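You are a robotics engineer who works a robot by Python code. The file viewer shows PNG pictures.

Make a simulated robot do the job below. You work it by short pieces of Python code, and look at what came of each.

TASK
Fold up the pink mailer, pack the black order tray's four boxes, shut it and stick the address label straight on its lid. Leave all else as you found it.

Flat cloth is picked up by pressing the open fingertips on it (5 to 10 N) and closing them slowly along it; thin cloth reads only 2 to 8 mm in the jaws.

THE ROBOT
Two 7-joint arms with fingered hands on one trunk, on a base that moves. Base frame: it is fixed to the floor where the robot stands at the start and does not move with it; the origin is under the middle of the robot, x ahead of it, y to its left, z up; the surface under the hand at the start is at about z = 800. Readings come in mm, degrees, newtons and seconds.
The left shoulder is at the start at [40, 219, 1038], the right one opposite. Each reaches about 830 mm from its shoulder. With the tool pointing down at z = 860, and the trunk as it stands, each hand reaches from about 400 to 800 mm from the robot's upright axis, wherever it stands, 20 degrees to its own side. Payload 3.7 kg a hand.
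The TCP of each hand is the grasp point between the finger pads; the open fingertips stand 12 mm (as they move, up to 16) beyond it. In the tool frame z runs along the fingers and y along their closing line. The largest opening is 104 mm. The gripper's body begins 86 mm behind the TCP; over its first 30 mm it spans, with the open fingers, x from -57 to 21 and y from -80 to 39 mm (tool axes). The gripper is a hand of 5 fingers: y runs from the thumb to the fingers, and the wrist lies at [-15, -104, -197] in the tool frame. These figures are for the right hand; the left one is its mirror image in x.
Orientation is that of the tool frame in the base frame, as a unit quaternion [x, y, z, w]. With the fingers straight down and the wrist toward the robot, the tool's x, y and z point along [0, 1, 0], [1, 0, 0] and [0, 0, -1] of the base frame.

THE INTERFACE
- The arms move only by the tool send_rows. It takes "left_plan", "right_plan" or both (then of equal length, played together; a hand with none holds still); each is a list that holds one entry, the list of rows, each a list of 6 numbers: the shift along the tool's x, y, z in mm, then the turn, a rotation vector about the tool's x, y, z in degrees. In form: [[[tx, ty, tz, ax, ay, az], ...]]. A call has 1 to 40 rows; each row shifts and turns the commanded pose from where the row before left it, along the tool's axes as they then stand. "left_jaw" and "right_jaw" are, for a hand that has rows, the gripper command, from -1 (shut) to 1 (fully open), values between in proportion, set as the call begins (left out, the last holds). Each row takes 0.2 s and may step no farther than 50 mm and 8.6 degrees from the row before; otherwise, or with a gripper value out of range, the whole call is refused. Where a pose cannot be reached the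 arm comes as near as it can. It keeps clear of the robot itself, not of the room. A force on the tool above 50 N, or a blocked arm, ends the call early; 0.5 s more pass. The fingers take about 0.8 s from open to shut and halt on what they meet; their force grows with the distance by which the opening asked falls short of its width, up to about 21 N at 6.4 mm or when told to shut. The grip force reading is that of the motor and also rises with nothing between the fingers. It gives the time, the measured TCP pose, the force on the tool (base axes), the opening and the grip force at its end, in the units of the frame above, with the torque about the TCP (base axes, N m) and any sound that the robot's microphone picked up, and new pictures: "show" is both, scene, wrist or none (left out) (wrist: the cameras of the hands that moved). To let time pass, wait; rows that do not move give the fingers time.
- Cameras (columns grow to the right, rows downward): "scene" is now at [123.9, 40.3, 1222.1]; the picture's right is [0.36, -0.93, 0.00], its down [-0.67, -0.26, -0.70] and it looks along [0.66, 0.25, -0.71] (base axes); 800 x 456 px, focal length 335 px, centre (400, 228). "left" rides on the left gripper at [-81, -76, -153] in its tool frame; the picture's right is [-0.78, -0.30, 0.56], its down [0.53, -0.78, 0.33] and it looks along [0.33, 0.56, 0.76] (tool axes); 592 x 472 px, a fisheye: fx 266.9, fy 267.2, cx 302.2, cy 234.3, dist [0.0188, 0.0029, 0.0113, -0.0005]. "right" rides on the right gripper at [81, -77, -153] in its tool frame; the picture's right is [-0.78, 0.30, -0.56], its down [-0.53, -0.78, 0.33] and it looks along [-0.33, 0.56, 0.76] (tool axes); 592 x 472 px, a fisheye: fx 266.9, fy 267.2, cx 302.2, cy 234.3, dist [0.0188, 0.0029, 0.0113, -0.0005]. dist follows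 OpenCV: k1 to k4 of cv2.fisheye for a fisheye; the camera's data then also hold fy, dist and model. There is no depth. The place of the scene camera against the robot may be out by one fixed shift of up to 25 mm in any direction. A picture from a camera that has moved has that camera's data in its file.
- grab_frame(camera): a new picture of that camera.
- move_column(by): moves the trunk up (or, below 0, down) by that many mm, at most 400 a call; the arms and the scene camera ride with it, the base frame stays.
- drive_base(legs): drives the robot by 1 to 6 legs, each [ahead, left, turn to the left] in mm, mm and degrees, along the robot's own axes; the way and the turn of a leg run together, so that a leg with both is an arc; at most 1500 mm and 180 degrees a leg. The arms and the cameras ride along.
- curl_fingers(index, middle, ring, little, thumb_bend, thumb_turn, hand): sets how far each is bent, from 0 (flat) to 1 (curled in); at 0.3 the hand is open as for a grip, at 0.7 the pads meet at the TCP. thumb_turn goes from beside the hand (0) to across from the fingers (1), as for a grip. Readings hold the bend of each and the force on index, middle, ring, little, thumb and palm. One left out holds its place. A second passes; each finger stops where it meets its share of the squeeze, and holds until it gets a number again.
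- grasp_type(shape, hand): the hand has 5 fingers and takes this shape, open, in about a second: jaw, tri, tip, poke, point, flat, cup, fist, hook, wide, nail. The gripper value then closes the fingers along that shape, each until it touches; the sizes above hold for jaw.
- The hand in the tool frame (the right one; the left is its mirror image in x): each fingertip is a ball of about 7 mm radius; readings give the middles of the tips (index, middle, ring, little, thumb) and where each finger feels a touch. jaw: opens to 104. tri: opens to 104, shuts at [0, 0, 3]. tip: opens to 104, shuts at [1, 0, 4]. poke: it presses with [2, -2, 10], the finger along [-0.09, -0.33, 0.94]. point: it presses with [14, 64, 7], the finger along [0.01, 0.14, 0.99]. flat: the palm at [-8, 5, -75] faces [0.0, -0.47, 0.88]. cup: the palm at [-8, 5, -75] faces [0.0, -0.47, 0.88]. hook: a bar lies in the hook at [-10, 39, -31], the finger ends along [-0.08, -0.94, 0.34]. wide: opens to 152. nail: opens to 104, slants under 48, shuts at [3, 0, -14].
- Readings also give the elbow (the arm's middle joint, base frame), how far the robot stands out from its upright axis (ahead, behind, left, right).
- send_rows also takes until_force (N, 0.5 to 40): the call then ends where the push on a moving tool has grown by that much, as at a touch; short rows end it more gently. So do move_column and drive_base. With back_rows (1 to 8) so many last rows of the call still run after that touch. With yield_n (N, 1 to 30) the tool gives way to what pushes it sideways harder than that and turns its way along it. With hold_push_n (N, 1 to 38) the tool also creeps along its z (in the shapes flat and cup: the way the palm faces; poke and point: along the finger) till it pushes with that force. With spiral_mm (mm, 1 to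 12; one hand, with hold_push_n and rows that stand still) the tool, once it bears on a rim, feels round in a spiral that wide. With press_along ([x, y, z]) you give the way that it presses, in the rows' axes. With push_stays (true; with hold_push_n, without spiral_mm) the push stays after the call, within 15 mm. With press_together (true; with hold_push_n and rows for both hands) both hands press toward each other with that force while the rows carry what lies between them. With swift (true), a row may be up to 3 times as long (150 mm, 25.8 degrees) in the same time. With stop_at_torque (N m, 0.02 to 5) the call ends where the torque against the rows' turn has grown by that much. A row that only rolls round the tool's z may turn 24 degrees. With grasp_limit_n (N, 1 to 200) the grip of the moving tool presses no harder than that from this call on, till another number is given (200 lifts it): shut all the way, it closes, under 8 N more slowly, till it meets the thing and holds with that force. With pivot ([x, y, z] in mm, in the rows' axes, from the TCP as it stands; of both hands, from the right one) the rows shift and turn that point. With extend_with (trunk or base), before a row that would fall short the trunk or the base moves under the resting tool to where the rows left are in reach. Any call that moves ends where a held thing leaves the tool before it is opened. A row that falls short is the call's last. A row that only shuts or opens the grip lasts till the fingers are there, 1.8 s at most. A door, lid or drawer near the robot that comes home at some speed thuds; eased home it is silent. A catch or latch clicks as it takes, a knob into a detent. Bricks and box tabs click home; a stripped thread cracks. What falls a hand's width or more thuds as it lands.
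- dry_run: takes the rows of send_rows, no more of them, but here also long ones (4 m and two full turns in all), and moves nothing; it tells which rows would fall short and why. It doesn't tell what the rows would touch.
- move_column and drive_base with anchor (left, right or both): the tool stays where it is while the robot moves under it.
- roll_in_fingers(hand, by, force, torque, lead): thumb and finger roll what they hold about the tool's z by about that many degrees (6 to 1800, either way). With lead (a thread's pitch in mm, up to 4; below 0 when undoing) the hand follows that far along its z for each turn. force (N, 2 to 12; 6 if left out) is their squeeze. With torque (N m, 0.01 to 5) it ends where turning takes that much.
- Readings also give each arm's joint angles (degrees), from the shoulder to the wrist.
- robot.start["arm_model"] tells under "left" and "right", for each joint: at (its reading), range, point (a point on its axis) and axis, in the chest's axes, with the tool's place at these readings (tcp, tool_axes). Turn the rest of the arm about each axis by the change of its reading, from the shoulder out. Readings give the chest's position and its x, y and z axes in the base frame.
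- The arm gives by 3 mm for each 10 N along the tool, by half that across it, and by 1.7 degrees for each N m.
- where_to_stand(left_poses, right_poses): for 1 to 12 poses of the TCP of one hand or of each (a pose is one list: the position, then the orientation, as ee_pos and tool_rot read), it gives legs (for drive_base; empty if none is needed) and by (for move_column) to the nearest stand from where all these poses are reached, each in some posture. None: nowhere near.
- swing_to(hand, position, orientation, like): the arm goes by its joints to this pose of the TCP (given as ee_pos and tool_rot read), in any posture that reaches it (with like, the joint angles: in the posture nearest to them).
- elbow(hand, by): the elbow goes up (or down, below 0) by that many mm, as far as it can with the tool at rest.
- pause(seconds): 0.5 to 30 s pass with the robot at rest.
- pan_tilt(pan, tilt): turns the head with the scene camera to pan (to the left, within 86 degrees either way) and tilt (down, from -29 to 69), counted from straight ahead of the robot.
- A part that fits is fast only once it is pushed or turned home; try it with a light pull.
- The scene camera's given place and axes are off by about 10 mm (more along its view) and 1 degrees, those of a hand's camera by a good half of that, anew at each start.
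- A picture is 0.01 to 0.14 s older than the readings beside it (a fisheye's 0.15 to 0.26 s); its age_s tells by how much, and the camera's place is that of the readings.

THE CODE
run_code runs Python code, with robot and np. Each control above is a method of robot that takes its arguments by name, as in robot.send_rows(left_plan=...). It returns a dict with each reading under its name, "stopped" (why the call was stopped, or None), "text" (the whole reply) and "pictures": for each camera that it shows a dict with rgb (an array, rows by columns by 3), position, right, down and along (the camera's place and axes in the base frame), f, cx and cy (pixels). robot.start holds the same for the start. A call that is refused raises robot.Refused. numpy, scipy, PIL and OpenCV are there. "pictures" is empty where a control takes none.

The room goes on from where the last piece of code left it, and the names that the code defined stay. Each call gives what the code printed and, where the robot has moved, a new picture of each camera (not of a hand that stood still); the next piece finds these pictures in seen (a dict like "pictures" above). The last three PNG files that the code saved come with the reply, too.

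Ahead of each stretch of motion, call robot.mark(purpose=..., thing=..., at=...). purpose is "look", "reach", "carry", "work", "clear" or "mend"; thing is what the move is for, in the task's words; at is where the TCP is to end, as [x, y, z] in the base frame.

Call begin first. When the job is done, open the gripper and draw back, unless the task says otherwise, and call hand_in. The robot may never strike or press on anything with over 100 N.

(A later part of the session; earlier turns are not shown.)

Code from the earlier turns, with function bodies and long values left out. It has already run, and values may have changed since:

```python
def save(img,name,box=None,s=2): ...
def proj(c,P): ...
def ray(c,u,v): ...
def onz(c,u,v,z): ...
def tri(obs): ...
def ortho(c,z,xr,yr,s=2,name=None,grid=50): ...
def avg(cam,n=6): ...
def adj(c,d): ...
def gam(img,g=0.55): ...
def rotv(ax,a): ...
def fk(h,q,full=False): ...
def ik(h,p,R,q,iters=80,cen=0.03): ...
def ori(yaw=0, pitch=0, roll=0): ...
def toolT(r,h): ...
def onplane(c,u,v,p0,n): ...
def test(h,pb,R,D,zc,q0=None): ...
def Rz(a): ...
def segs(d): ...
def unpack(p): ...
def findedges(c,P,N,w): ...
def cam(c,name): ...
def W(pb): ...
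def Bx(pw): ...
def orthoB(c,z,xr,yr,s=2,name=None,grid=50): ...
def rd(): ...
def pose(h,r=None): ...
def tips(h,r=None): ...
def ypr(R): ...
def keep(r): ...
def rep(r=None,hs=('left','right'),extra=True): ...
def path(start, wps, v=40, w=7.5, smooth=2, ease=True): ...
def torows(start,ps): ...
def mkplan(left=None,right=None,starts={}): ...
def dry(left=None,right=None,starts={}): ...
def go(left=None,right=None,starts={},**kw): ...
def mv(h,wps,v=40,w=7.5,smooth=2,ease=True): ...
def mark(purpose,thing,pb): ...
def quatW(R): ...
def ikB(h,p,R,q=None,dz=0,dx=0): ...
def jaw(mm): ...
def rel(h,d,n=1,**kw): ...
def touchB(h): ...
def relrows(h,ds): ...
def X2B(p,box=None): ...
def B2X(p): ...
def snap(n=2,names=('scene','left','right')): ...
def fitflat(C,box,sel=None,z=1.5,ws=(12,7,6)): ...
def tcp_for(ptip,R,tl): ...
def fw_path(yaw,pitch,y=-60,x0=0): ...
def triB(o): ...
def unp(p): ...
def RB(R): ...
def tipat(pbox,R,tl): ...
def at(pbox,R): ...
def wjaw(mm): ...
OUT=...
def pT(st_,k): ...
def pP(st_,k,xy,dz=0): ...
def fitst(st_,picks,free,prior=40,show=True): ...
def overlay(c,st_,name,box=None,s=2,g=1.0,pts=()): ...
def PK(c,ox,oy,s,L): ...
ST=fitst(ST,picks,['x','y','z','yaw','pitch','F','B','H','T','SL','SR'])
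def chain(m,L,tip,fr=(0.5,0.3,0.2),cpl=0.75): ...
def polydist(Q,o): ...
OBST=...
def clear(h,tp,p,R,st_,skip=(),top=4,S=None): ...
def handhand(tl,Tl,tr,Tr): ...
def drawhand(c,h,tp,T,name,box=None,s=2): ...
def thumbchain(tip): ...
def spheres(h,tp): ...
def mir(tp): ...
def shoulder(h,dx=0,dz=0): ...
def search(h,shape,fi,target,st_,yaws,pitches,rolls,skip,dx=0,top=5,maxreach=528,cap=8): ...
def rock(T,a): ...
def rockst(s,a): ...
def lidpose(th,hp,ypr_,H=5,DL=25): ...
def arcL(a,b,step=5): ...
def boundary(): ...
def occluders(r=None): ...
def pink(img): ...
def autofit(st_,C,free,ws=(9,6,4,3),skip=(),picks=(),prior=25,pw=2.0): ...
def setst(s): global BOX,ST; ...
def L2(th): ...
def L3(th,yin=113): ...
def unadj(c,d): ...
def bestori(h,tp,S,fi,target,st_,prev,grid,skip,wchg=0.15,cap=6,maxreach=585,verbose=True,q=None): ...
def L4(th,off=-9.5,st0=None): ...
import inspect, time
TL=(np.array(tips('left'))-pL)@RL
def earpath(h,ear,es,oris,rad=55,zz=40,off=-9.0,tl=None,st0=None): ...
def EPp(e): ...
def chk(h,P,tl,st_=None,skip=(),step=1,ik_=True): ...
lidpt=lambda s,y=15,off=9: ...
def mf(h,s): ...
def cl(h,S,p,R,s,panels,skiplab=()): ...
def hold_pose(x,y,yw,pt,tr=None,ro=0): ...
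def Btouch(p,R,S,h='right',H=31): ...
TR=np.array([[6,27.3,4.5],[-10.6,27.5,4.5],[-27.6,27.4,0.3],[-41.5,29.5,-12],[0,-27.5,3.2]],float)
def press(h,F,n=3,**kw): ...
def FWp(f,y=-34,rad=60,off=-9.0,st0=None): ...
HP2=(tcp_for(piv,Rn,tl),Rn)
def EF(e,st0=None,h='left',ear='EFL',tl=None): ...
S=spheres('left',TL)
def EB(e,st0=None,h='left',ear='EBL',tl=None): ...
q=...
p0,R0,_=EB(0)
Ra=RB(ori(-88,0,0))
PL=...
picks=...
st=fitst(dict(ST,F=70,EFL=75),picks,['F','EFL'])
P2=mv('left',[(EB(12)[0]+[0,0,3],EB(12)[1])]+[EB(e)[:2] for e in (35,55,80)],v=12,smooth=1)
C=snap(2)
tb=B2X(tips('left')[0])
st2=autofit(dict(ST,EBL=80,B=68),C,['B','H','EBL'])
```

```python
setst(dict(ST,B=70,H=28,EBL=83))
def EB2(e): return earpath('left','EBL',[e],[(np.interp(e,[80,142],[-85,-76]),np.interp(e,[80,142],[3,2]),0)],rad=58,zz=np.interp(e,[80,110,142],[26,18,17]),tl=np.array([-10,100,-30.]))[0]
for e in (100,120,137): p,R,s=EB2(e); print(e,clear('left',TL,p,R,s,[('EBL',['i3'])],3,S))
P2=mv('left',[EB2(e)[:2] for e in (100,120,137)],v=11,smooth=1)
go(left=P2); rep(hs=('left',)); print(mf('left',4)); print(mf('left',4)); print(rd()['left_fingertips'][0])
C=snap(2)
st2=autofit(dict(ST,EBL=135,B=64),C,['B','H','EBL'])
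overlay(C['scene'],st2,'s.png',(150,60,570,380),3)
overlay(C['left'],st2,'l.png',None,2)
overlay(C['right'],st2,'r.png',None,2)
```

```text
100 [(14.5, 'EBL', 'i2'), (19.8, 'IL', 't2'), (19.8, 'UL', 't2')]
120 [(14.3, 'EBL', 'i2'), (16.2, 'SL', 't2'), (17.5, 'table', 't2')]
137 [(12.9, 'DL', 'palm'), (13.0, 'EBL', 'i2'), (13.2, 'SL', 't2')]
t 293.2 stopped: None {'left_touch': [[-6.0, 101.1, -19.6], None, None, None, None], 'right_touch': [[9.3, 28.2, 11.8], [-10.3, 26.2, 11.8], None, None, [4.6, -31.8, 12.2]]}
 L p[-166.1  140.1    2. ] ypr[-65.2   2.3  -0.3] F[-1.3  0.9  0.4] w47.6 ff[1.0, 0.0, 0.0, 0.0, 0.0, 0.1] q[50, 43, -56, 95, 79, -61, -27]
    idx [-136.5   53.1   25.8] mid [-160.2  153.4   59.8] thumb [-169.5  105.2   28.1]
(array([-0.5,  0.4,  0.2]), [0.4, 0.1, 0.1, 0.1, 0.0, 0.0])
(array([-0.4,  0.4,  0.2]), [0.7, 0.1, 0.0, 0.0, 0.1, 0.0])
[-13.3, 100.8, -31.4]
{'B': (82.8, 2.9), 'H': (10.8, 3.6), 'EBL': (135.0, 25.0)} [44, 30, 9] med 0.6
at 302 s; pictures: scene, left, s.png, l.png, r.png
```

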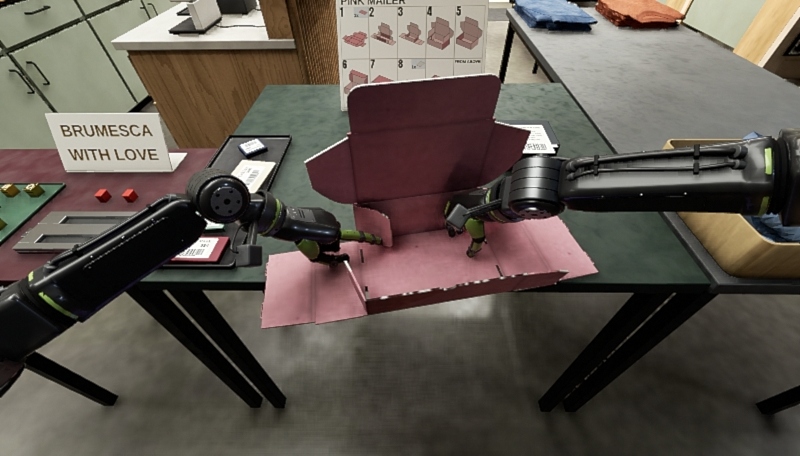

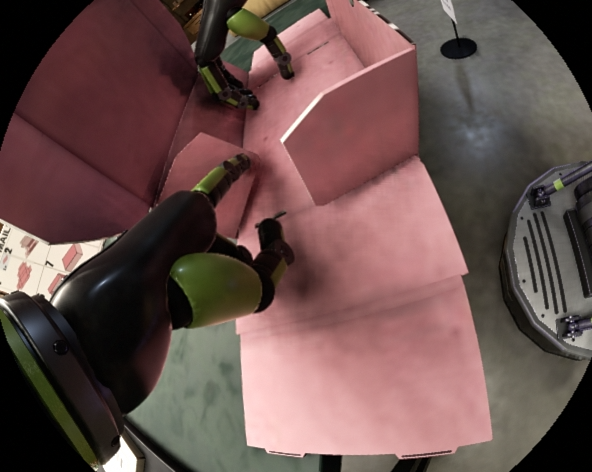

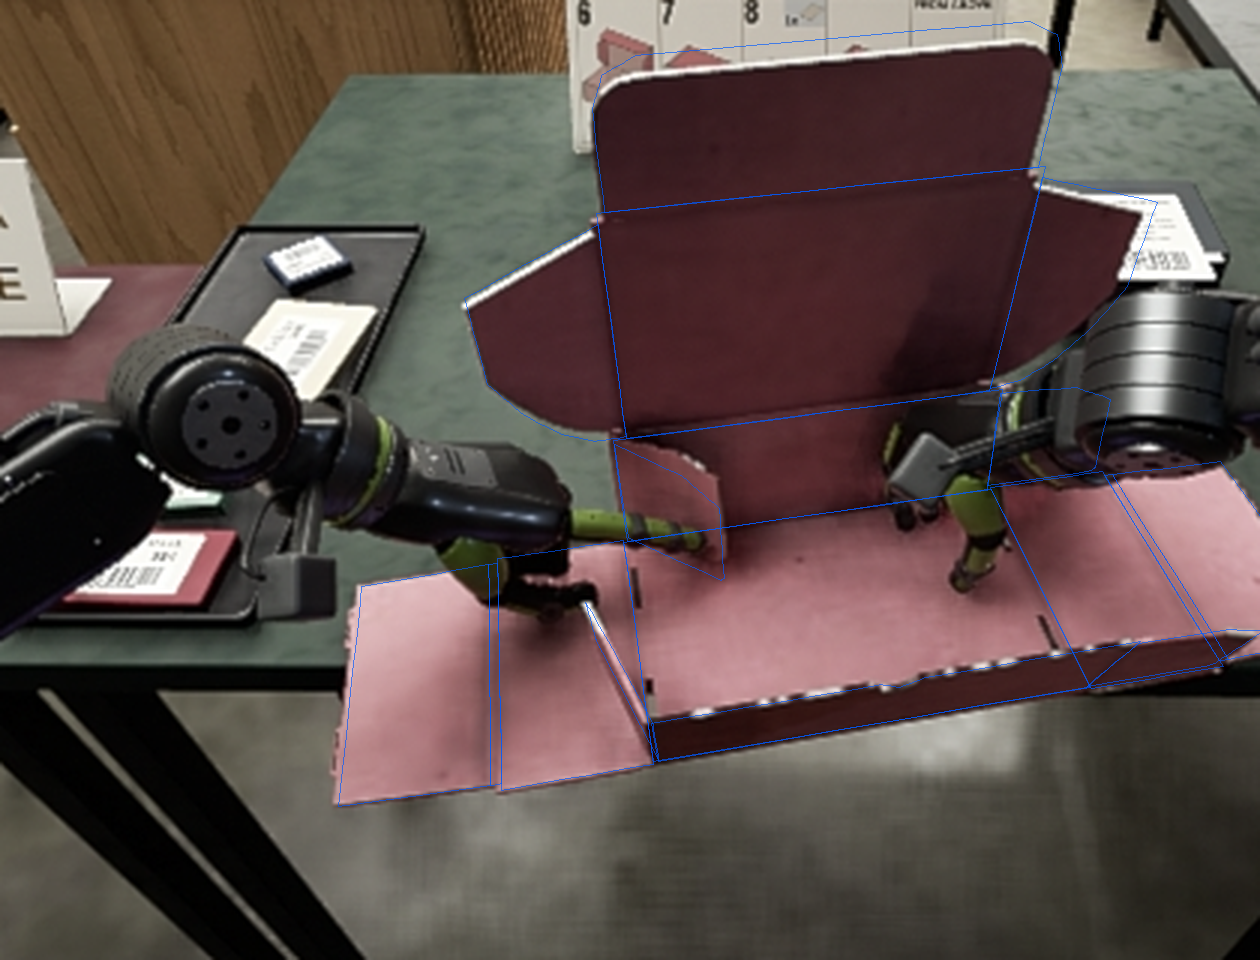

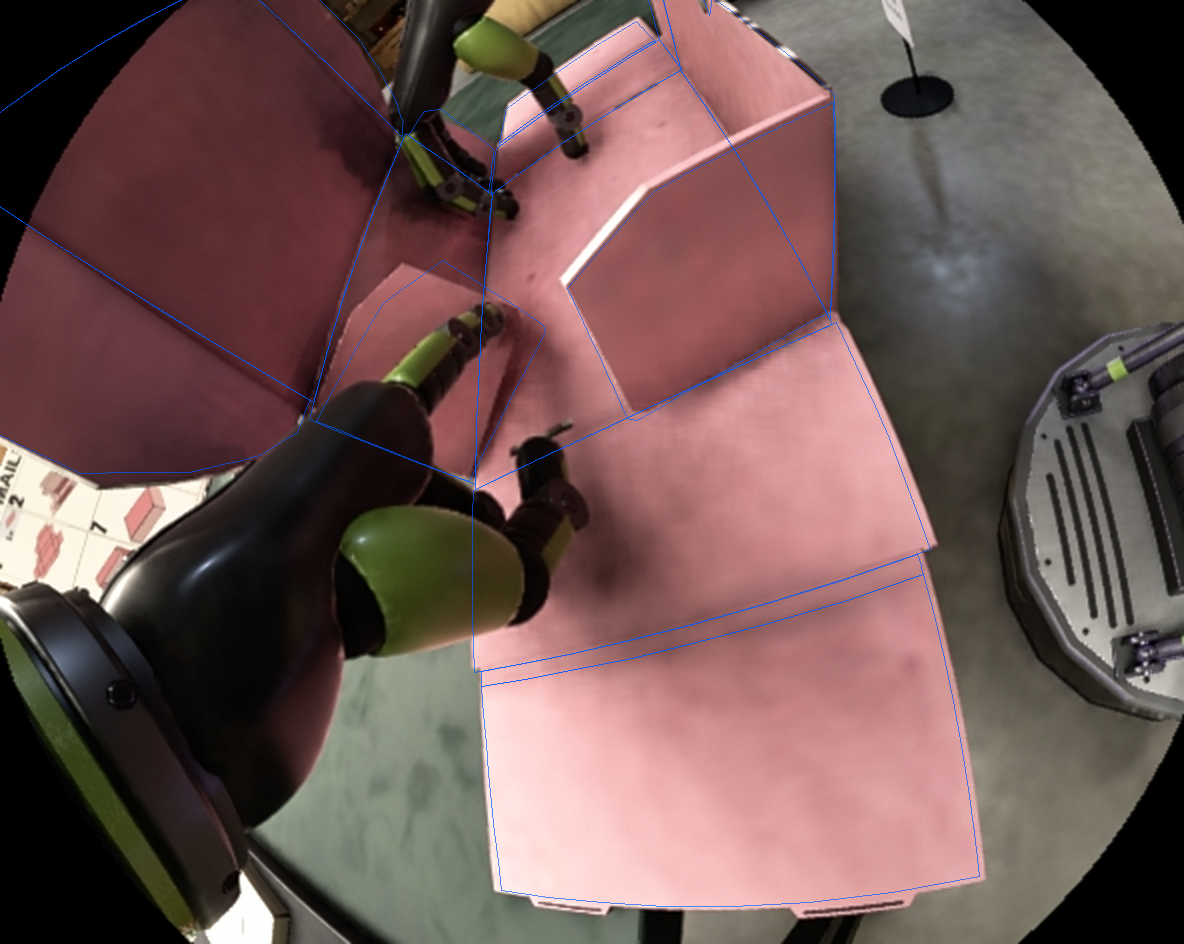

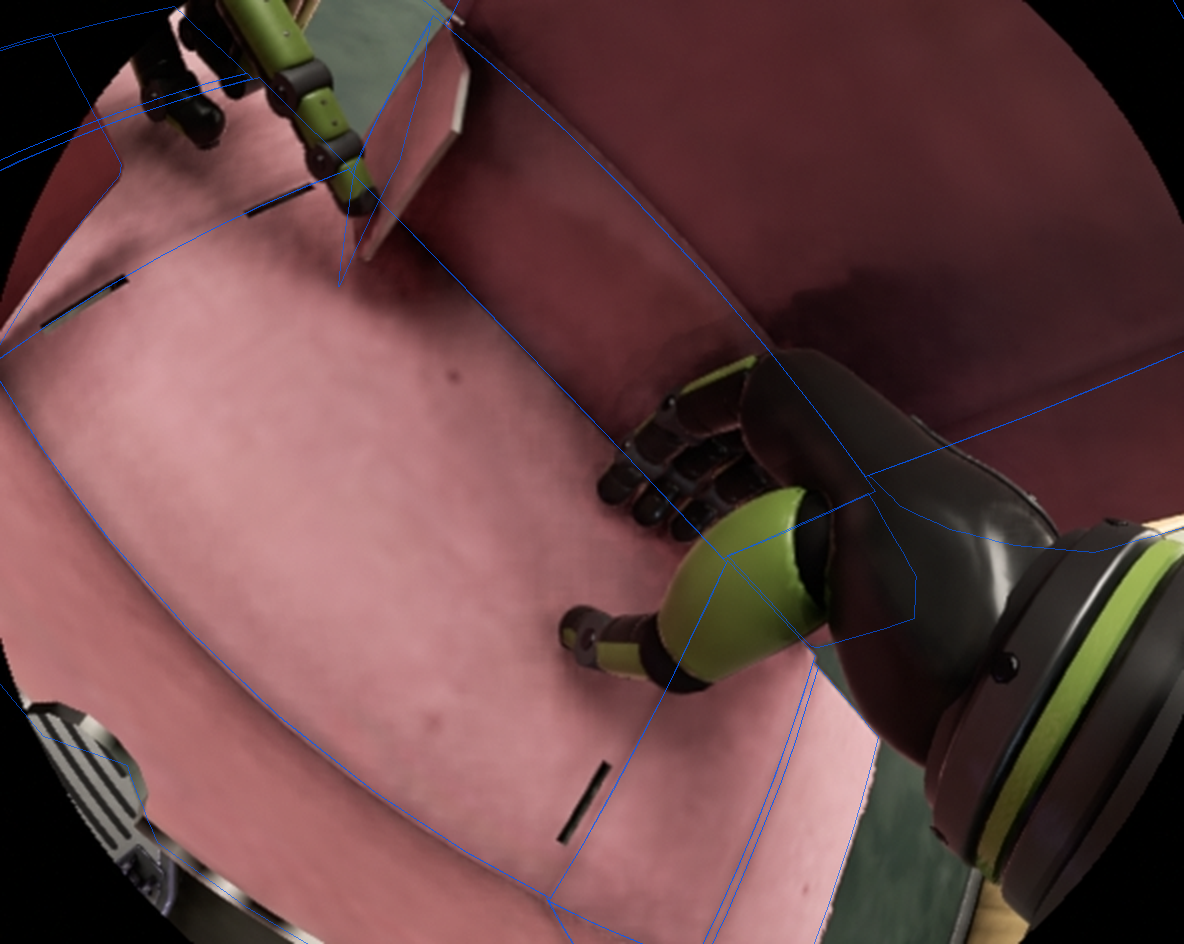

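```python
print([Bx(onz(C['scene'],np.array(uv,float),799.6)).round(0) for uv in [(10,285),(60,285),(122,286),(140,283)]])
OBST['side']=((-215,490,-60),(400,1300,5))
def wtips(w,h='left'):
    # pad gap w -> tip centres (tool frame)
    a=w/2+7.5; z=np.interp(a,[7,28,45,59,84],[4,4.5,5,3,-13])
    t=np.array([[6,a,z],[-11,a,z+0.5],[-28,a+1,z-4],[-43,a-1,z-19],[0,-a,z-1]],float)
    if h=='left': t[:,0]*=-1
    return t
setst(dict(ST,B=70,H=28,EBL=75,EFL=70,F=72))
def sidest(a,f,sd='L',st0=None,u=0.5):
    s=dict(st0 or ST); s['S'+sd]=a; s['U'+sd]=f*u; s['I'+sd]=f*(1-u)
    if a>60:
        for k in('EF','EB'): s[k+sd]=max(s[k+sd],min(a,88))
    return s
def SW(a,f,w,pt,yw,yc=262,xc=-22,h='left',off=-9,st0=None):
    sg=1 if h=='left' else -1; sd='L' if h=='left' else 'R'
    s=sidest(a,f,sd,st0); R=RB(ori(sg*yw,pt,0)); t=wtips(w,h)
    return pP(s,'I'+sd,(xc,sg*yc),off)-R@t[1],R,s,t
KS=[(-8,0,152,56,-80),(0,0,152,56,-80),(20,8,152,52,-82),(45,12,152,48,-85),(70,12,152,45,-88),(90,15,152,42,-90),(90,45,130,40,-90),(90,70,100,36,-90),(90,95,72,30,-90),(90,125,50,14,-90),(90,150,32,4,-90),(90,178,8,0,-90)]
q=np.array(rd()['left_joint angles'])
for k in KS[::-1]:
    p,R,s,t=SW(*k); q,tx=ikB('left',p,R,q)
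    print(k,p.round(0),'tip',B2X(p+R@t[1]).round(0),'th',B2X(p+R@t[4]).round(0),clear('left',t,p,R,s,[('IL',['i3','m3','r3'])],2),handhand(t,(p,R),TR,HP2)[0],'\n      ',tx)
```

```text
Traceback (most recent call last):
  File "code112", line 2, in <module>
    print([Bx(onz(C['scene'],np.array(uv,float),799.6)).round(0) for uv in [(10,285),(60,285),(122,286),(140,283)]])
              ~~~^^^^^^^^^^^^^^^^^^^^^^^^^^^^^^^^^^^^^
TypeError: onz() missing 1 required positional argument: 'z'
at 302 s; pictures: none, as the robot has not moved
```

```python
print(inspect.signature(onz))
print([Bx(onz(C['scene'],u,v,799.6)).round(0) for u,v in [(10,285),(60,285),(122,286),(140,283)]])
OBST['side']=((-215,490,-60),(400,1300,5))
def wtips(w,h='left'):
    a=w/2+7.5; z=np.interp(a,[7,28,45,59,84],[4,4.5,5,3,-13])
    t=np.array([[6,a,z],[-11,a,z+0.5],[-28,a+1,z-4],[-43,a-1,z-19],[0,-a,z-1]],float)
    if h=='left': t[:,0]*=-1
    return t
setst(dict(ST,B=70,H=28,EBL=75,EFL=70,F=72))
def sidest(a,f,sd='L',st0=None,u=0.5):
    s=dict(st0 or ST); s['S'+sd]=a; s['U'+sd]=f*u; s['I'+sd]=f*(1-u)
    if a>60:
        for k in('EF','EB'): s[k+sd]=max(s[k+sd],min(a,88))
    return s
def SW(a,f,w,pt,yw,yc=262,xc=-22,h='left',off=-9,st0=None):
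    sg=1 if h=='left' else -1; sd='L' if h=='left' else 'R'
    s=sidest(a,f,sd,st0); R=RB(ori(sg*yw,pt,0)); t=wtips(w,h)
    return pP(s,'I'+sd,(xc,sg*yc),off)-R@t[1],R,s,t
KS=[(-8,0,152,56,-80),(0,0,152,56,-80),(20,8,152,52,-82),(45,12,152,48,-85),(70,12,152,45,-88),(90,15,152,42,-90),(90,45,130,40,-90),(90,70,100,36,-90),(90,95,72,30,-90),(90,125,50,14,-90),(90,150,32,4,-90),(90,178,8,0,-90)]
q=np.array(rd()['left_joint angles'])
for k in KS[::-1]:
    p,R,s,t=SW(*k); q,tx=ikB('left',p,R,q)
    print(k,p.round(0),'tip',B2X(p+R@t[1]).round(0),'th',B2X(p+R@t[4]).round(0),clear('left',t,p,R,s,[('IL',['i3','m3','r3'])],2),handhand(t,(p,R),TR,HP2)[0],'\n      ',tx)
```

```text
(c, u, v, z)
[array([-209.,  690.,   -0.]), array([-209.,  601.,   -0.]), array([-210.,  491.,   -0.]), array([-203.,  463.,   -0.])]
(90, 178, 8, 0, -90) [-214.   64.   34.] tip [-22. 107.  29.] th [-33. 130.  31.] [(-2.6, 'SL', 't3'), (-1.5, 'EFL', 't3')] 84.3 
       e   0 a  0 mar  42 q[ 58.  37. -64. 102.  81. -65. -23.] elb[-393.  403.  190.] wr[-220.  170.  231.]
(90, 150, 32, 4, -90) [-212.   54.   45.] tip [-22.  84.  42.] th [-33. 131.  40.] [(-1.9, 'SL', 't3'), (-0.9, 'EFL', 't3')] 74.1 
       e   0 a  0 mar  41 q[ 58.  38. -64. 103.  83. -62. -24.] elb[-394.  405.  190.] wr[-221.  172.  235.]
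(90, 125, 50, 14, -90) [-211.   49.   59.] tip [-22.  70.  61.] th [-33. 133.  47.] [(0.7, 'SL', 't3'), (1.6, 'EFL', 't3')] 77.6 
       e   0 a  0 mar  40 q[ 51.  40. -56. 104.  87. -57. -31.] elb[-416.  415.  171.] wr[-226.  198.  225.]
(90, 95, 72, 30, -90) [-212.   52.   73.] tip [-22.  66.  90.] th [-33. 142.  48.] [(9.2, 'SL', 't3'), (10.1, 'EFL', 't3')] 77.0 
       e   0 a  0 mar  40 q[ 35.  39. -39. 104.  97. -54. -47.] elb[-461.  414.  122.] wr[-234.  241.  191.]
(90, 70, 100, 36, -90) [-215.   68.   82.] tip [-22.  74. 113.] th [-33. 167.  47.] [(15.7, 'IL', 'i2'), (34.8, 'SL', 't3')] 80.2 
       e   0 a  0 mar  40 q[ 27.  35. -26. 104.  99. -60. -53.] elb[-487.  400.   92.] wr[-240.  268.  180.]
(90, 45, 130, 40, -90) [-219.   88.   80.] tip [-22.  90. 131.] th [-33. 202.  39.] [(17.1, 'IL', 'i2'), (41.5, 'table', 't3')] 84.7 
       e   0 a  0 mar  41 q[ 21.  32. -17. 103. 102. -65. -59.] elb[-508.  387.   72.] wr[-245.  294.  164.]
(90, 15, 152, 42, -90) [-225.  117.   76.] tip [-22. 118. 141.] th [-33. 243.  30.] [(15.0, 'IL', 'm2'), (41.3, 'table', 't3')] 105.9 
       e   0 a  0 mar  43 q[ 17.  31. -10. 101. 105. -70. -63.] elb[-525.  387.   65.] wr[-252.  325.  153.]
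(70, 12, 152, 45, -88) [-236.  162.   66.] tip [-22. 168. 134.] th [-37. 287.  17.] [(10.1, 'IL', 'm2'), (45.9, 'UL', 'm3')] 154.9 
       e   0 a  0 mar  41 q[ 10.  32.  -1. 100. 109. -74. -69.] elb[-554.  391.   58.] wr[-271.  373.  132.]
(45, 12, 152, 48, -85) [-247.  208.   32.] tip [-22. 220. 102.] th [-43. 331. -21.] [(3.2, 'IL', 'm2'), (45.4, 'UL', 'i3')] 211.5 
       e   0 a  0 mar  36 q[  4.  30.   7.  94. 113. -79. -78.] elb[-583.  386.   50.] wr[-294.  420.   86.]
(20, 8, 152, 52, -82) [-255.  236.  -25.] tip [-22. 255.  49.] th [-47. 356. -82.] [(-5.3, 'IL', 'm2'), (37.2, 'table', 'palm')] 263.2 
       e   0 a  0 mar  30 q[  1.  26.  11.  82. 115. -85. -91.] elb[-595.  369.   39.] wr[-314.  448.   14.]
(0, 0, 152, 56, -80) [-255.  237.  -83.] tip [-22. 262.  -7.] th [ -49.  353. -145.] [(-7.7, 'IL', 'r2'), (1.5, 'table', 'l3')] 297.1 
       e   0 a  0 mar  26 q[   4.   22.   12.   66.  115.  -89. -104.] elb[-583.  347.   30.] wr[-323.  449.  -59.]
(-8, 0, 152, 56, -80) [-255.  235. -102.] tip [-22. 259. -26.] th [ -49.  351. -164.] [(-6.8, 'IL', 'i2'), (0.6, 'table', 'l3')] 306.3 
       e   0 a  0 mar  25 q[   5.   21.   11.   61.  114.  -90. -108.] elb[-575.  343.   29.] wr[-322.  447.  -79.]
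at 302 s; pictures: none, as the robot has not moved
```

```python
KS=[(-9,0,152,62,-76),(0,0,152,62,-76),(20,8,152,57,-80),(45,12,152,50,-85),(70,12,152,45,-88),(90,15,152,42,-90)]
for k in KS[:4]:
    p,R,s,t=SW(*k,xc=-38); print(k,clear('left',t,p,R,s,[('IL',['i3','m3','r3'])],3),ikB('left',p,R)[1][:58])
pA,RA,_,tw=SW(*KS[0],xc=-38)
fwd=RA@np.array([0,0.5,0.87]); fwd[2]=0; fwd/=np.linalg.norm(fwd)
pS=pA-fwd*62+[0,0,22]; RS=RB(ori(-76,52,0))
Ra=RB(ori(-82,6,0)); Rb=RB(ori(-80,26,0))
PL=mv('left',[(tcp_for(X2B((34,160,48)),Ra,TL[0]),Ra),(tcp_for(X2B((-15,275,62)),Rb,TL[0]),Rb),(pS,RS)],v=36,smooth=1.5)
chk('left',PL,TL); print(clear('left',tw,pS,RS,ST)); dry(left=PL);
```

```text
(-9, 0, 152, 62, -76) [(-6.0, 'IL', 'r2'), (18.6, 'table', 'l3'), (42.3, 'UL', 'i3')] e   0 a  0 mar  24 q[   2.   17.   15.   61.  116.  -91. -
(0, 0, 152, 62, -76) [(-7.7, 'IL', 'r2'), (19.2, 'table', 'l3'), (42.2, 'UL', 'i3')] e   0 a  0 mar  25 q[  -0.   17.   16.   67.  117.  -90. -
(20, 8, 152, 57, -80) [(-3.7, 'IL', 'm2'), (43.6, 'UL', 'i3'), (48.5, 'table', 'palm')] e   0 a  0 mar  30 q[ -3.  23.  14.  83. 117. -85. -94.] e
(45, 12, 152, 50, -85) [(3.8, 'IL', 'm2'), (45.4, 'UL', 'i3'), (51.2, 'SL', 'i3')] e   0 a  0 mar  37 q[  0.  30.   8.  96. 115. -78. -80.] e
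0 [-167.  157.    3.] [(-9.5, 'EBL', 'i1'), (16.0, 'SL', 't2')] e   0 a  0 mar  49 q[ 49.  45. -55.  95.  83. -60. -32.] e
1 [-174.  190.    8.] [(-6.7, 'EBL', 'i3'), (20.9, 'IL', 't2')] e   0 a  0 mar  50 q[ 46.  49. -51.  94.  90. -61. -41.] e
2 [-185.  221.    9.] [(22.3, 'IL', 't2'), (23.6, 'table', 't2')] e   0 a  0 mar  50 q[ 39.  53. -43.  94.  95. -62. -50.] e
3 [-207.  248.    4.] [(18.4, 'IL', 't2'), (27.1, 'table', 't2')] e   0 a  0 mar  48 q[ 25.  55. -28.  96. 101. -63. -59.] e
4 [-228.  275.   -1.] [(29.3, 'table', 'r2'), (29.4, 'IL', 't3')] e   0 a  0 mar  47 q[ 11.  51. -10.  95. 104. -68. -67.] e
5 [-247.  294.  -10.] [(28.3, 'table', 'r1'), (39.8, 'trayboxes', 'l1')] e   0 a  0 mar  41 q[  2.  46.   3.  92. 107. -74. -75.] e
6 [-261.  291.  -31.] [(24.9, 'table', 'l1'), (37.7, 'IL', 'i3')] e   0 a  0 mar  38 q[ -2.  38.  10.  89. 108. -77. -82.] e
7 [-275.  286.  -53.] [(23.5, 'IL', 'i3'), (37.4, 'table', 'l1')] e   0 a  0 mar  34 q[ -5.  32.  14.  85. 110. -81. -90.] e
8 [-289.  281.  -75.] [(11.9, 'IL', 'i3'), (54.1, 'table', 'l1')] e   0 a  0 mar  29 q[ -6.  27.  17.  78. 113. -86. -98.] e
9 [-296.  278.  -86.] [(10.3, 'IL', 'i3'), (63.1, 'table', 'l1')] e   0 a  0 mar  27 q[  -6.   24.   18.   74.  115.  -88. -
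[(13.2, 'IL', 'i3'), (38.8, 'table', 'l3'), (80.1, 'tray', 'l3'), (86.5, 'UL', 'i3')]
dry: every row is in reach
left fingertips at the last pose, as now bent (base frame): [[245.0, 552.0, 800.0], [231.0, 643.0, 744.0], [244.0, 653.0, 744.0], [254.0, 661.0, 746.0], [219.0, 588.0, 754.0]]
at 302 s; pictures: scene
```

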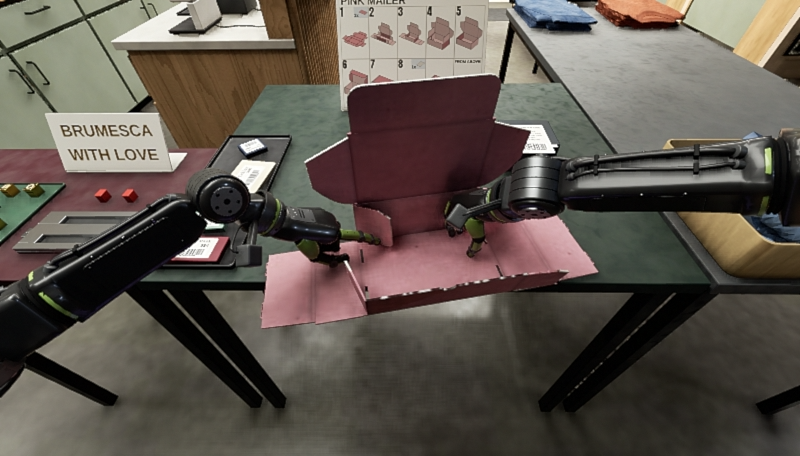

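```python
pS=pA-fwd*70+[0,0,16]
PL=mv('left',[(tcp_for(X2B((34,160,48)),Ra,TL[0]),Ra),(tcp_for(X2B((-15,278,66)),Rb,TL[0]),Rb),(pS,RS)],v=36,smooth=1.5)
mark('reach','pink mailer left side wall',pA); go(left=PL)
keep(robot.grasp_type(shape='wide',hand='left')); rep(); r=rd(); print(r['left_fingertips'],r['left_bend'],r['left_shape'])
C=snap(2)
st2=autofit(dict(ST,EBL=75,B=70),C,['x','y','yaw','B','H','EBL','F','EFL','DL'])
overlay(C['scene'],st2,'s.png',(100,60,570,400),3)
overlay(C['left'],st2,'l.png',None,2)
overlay(C['right'],st2,'r.png',None,2)
```

```text
t 305.6 stopped: None {'right_touch': [None, [-9.2, 25.1, 11.9], None, None, [2.8, -31.2, 12.1]]}
 L p[-297.7  285.7  -89.8] ypr[-64.6  52.    0. ] F[ 0.2 -0.3  0.2] w127.0 ff[0.0, 0.0, 0.0, 0.0, 0.1, 0.0] q[-8, 43, -6, 72, 142, -74, -115]
    idx [-286.4  247.3  -14.9] mid [-270.8  254.   -19.6] thumb [-325.2  336.  -145.9]
 R p[-118.6 -104.3   15.2] ypr[25.6 -0.1  0.1] F[-0.1 -1.2 28.3] w39.2 ff[0.0, 9.6, 0.0, 0.0, 18.1, 0.0] q[96, 36, -119, 98, 58, -38, 57]
    idx [-96.7 -86.5  11.7] mid [ -89.7 -103.2   11.5] thumb [-143.3 -117.7   12.2]
[[-6.2, 83.4, -15.0], [10.8, 80.0, -11.6], [27.8, 78.4, -14.2], [47.5, 69.8, -30.3], [-3.3, -79.5, -10.6]] [0.14, 0.18, 0.18, 0.12, 0.0, 0.8] wide
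{'x': (-158.7, 0.3), 'y': (-43.2, 0.5), 'yaw': (11.3, 0.1), 'B': (74.9, 1.3), 'H': (23.5, 1.8), 'EBL': (82.1, 1.0), 'F': (69.5, 0.8), 'EFL': (64.5, 7.6), 'DL': (12.4, 1.2)} [78, 59, 17] med 0.34
at 306 s; pictures: scene, left, s.png, l.png, r.png
```

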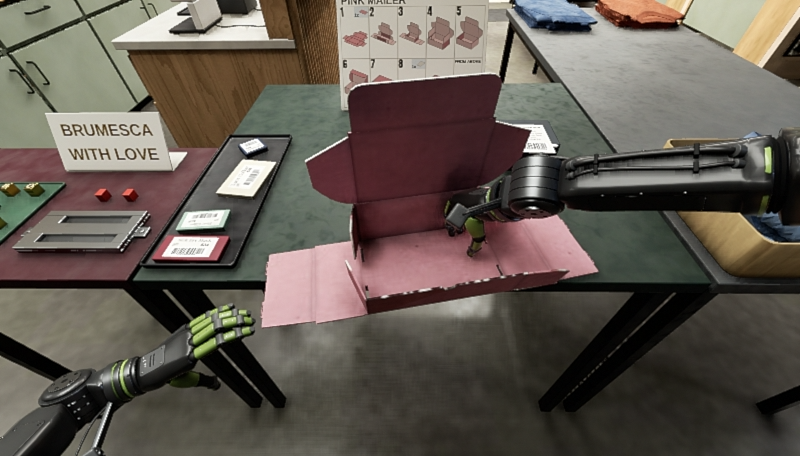

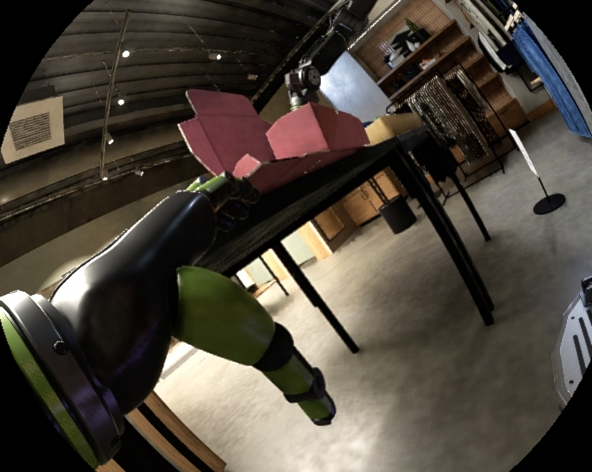

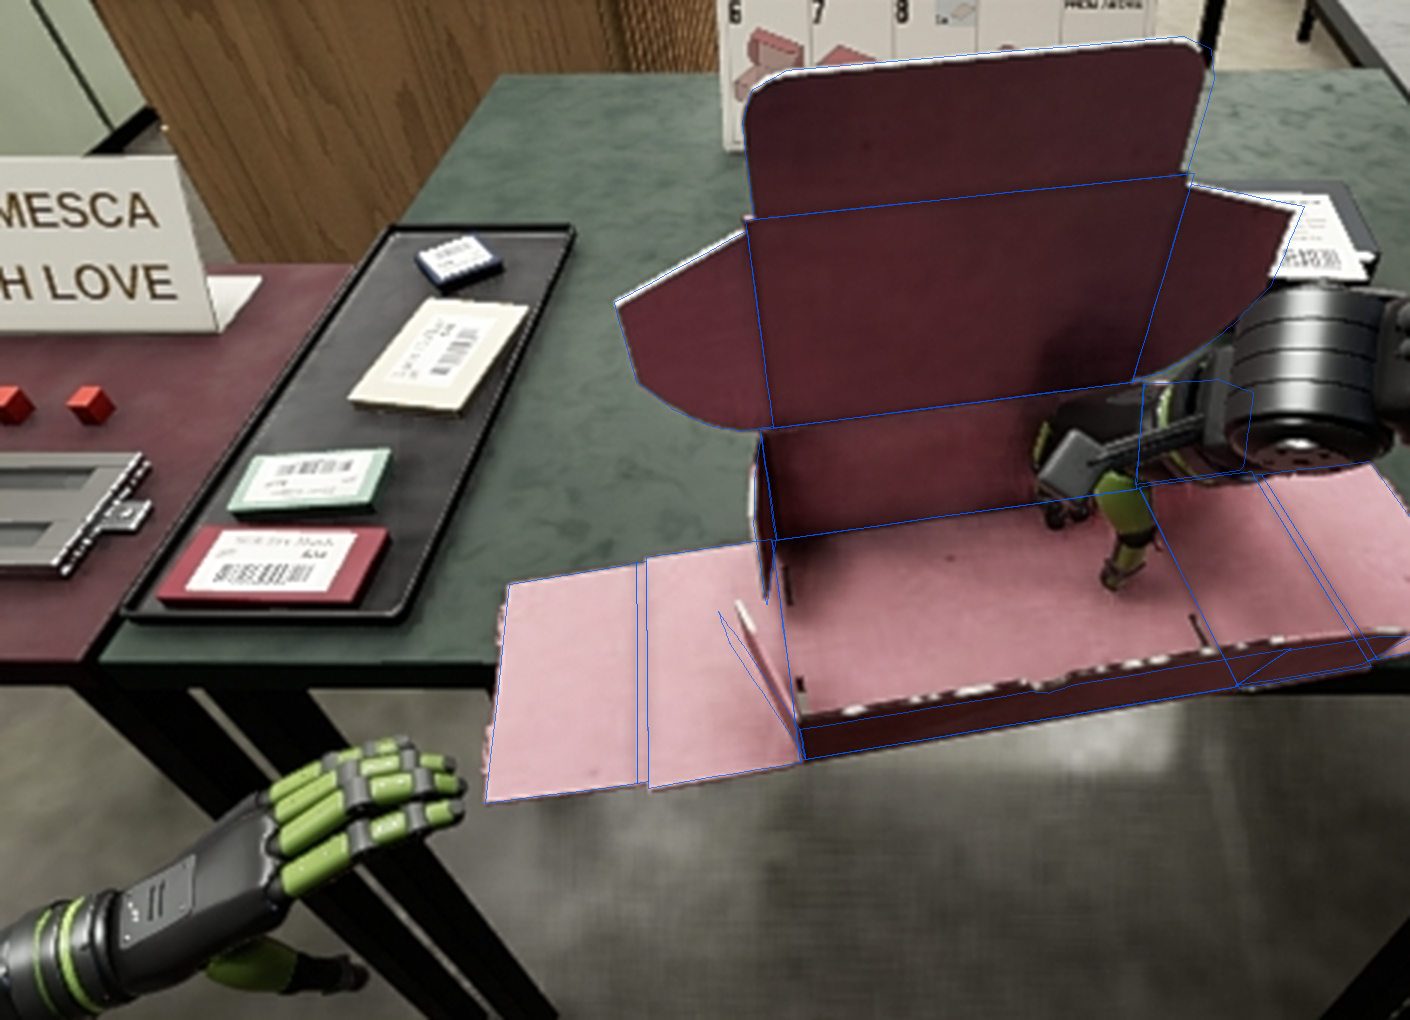

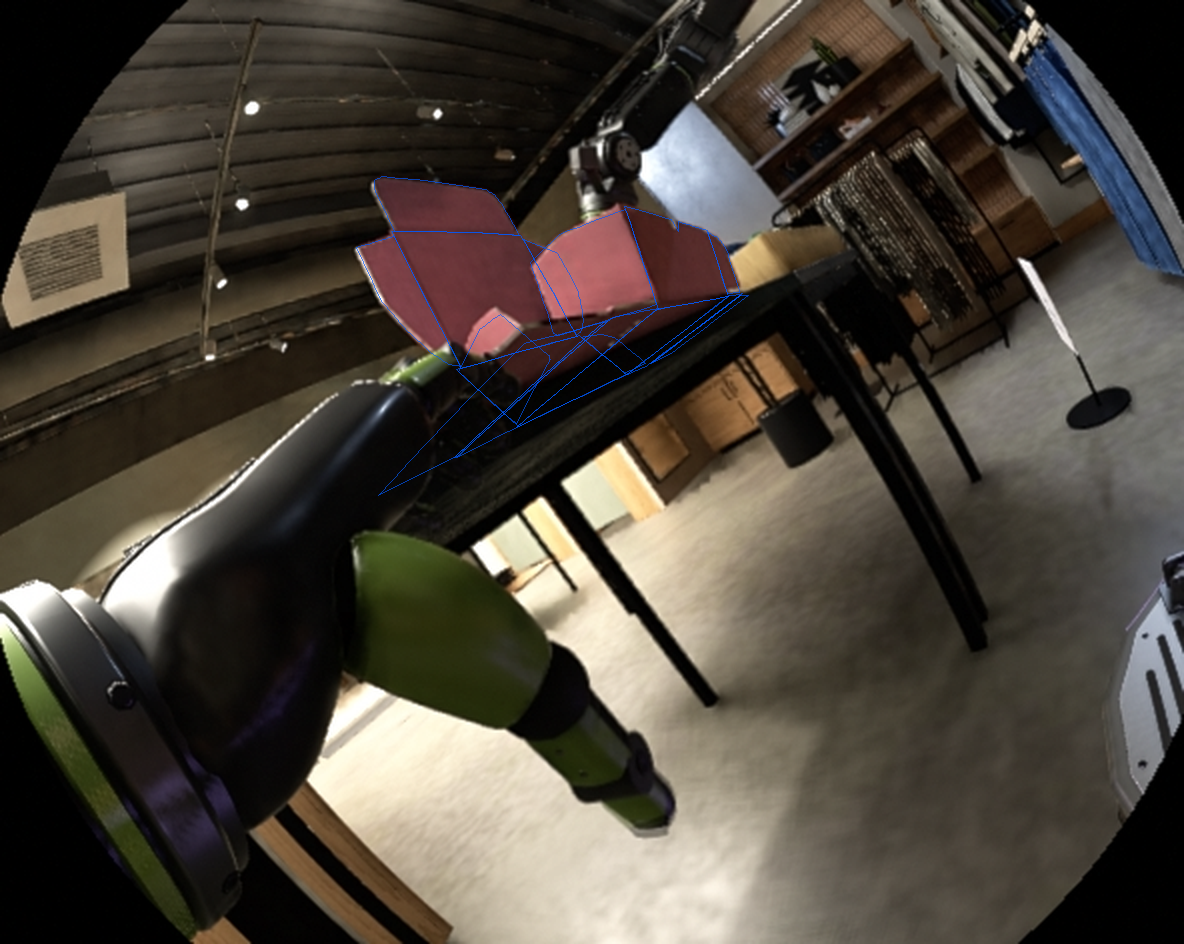

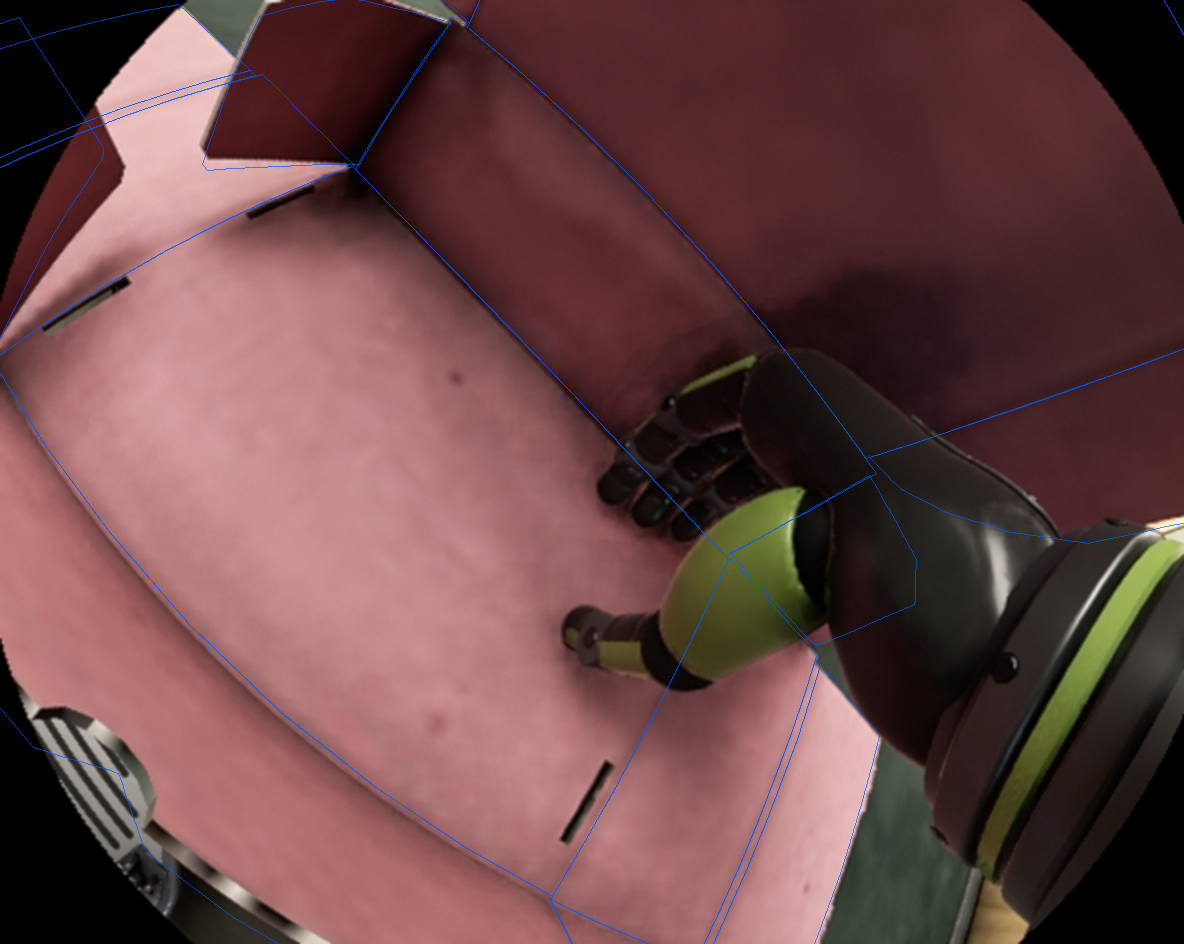

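```python
setst(dict(st2,B=73,H=26,F=72,EFL=70,EBL=82,DL=12.5))
def ppc(s,ka,kbs):
    o=np.array(OUT[ka],float); E=np.concatenate([np.linspace(a,b,16) for a,b in zip(o,np.roll(o,-1,0))]); Pw=pP(s,ka,E); out=[]
    for k in kbs:
        Rk,t=pT(s,k); Q=(Pw-t)@Rk; pd=polydist(Q[:,:2],np.array(OUT[k],float)); d=np.hypot(pd,Q[:,2]); i=d.argmin(); out.append((k,round(float(d[i]),1),round(float(Q[i,2]),1),round(float(pd[i]),1)))
    return out
for a,f in [(45,10),(55,10),(60,12),(65,12),(70,12),(80,14),(90,15),(90,40),(90,70)]:
    print(a,f,ppc(sidest(a,f),'IL',['DL','H']))
r=rd(); print(r['left_fingertips'],r['left_grip_width'])
```

```text
45 10 [('DL', 45.4, 4.1, 45.2), ('H', 76.6, 27.7, 71.4)]
55 10 [('DL', 22.5, -0.1, 22.5), ('H', 64.7, 26.2, 59.1)]
60 12 [('DL', 7.2, 1.9, 6.9), ('H', 58.6, 25.6, 52.7)]
65 12 [('DL', 2.1, 2.1, 0.0), ('H', 52.5, 25.1, 46.1)]
70 12 [('DL', 4.4, 4.4, 0.0), ('H', 46.3, 24.6, 39.2)]
80 14 [('DL', 10.4, 10.4, 0.0), ('H', 24.4, 14.9, 19.3)]
90 15 [('DL', 18.0, 17.6, 3.9), ('H', 15.1, 15.1, 0.0)]
90 40 [('DL', 21.5, 21.5, 0.0), ('H', 17.6, 17.6, 0.0)]
90 70 [('DL', 21.9, 21.9, 0.0), ('H', 22.8, 22.8, 0.0)]
[[-6.2, 83.4, -15.0], [10.8, 80.0, -11.6], [27.8, 78.4, -14.2], [47.5, 69.8, -30.3], [-3.3, -79.5, -10.6]] 127.0
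at 306 s; pictures: none, as the robot has not moved
```

```python
def holder_pitch(h,pt,F,tl,n=3):
    p,R=pose(h); y_,p_,r_=ypr(R); piv=p+R@tl
    PR=[(tcp_for(piv,ori(y_,pp,r_),tl),ori(y_,pp,r_)) for pp in np.linspace(p_,pt,n+1)[1:]]; PR+=[PR[-1]]*2
    return go(**{h:PR},hold_push_n=F,push_stays=True)
mark('work','pink mailer back wall: prop it back',pose('right')[0])
holder_pitch('right',-11,22,(TR[0]+TR[1])/2); rep(hs=('right',))
C=snap(2)
st2=autofit(dict(ST,B=69),C,['x','y','yaw','B','H'])
print(ppc(sidest(65,12,st0=st2),'IL',['DL']))
overlay(C['scene'],st2,'s.png',(100,60,570,400),3)
```

```text
t 307.3 stopped: None {'left_mean force': [-0.1, -0.32, -0.09], 'right_mean force': [1.62, 1.45, 24.85], 'right_touch': [[9.5, 25.5, 13.0], [-10.0, 24.2, 12.2], None, None, None]}
 R p[-114.7 -102.8   19.3] ypr[25.9 -9.6  0.7] F[ 0.7  1.4 24.8] w39.3 ff[21.0, 3.8, 0.1, 0.0, 0.1, 0.0] q[98, 31, -119, 90, 79, -42, 41]
    idx [-95.6 -87.6  11.7] mid [ -87.8 -101.5   10.9] thumb [-139.5 -115.4   20.6]
{'x': (-159.5, 0.3), 'y': (-42.9, 0.5), 'yaw': (11.3, 0.1), 'B': (64.1, 1.0), 'H': (23.4, 1.5)} [85, 59, 11] med 0.39
[('DL', 28.3, 28.0, 4.0)]
at 307 s; pictures: scene, right, left, s.png
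```

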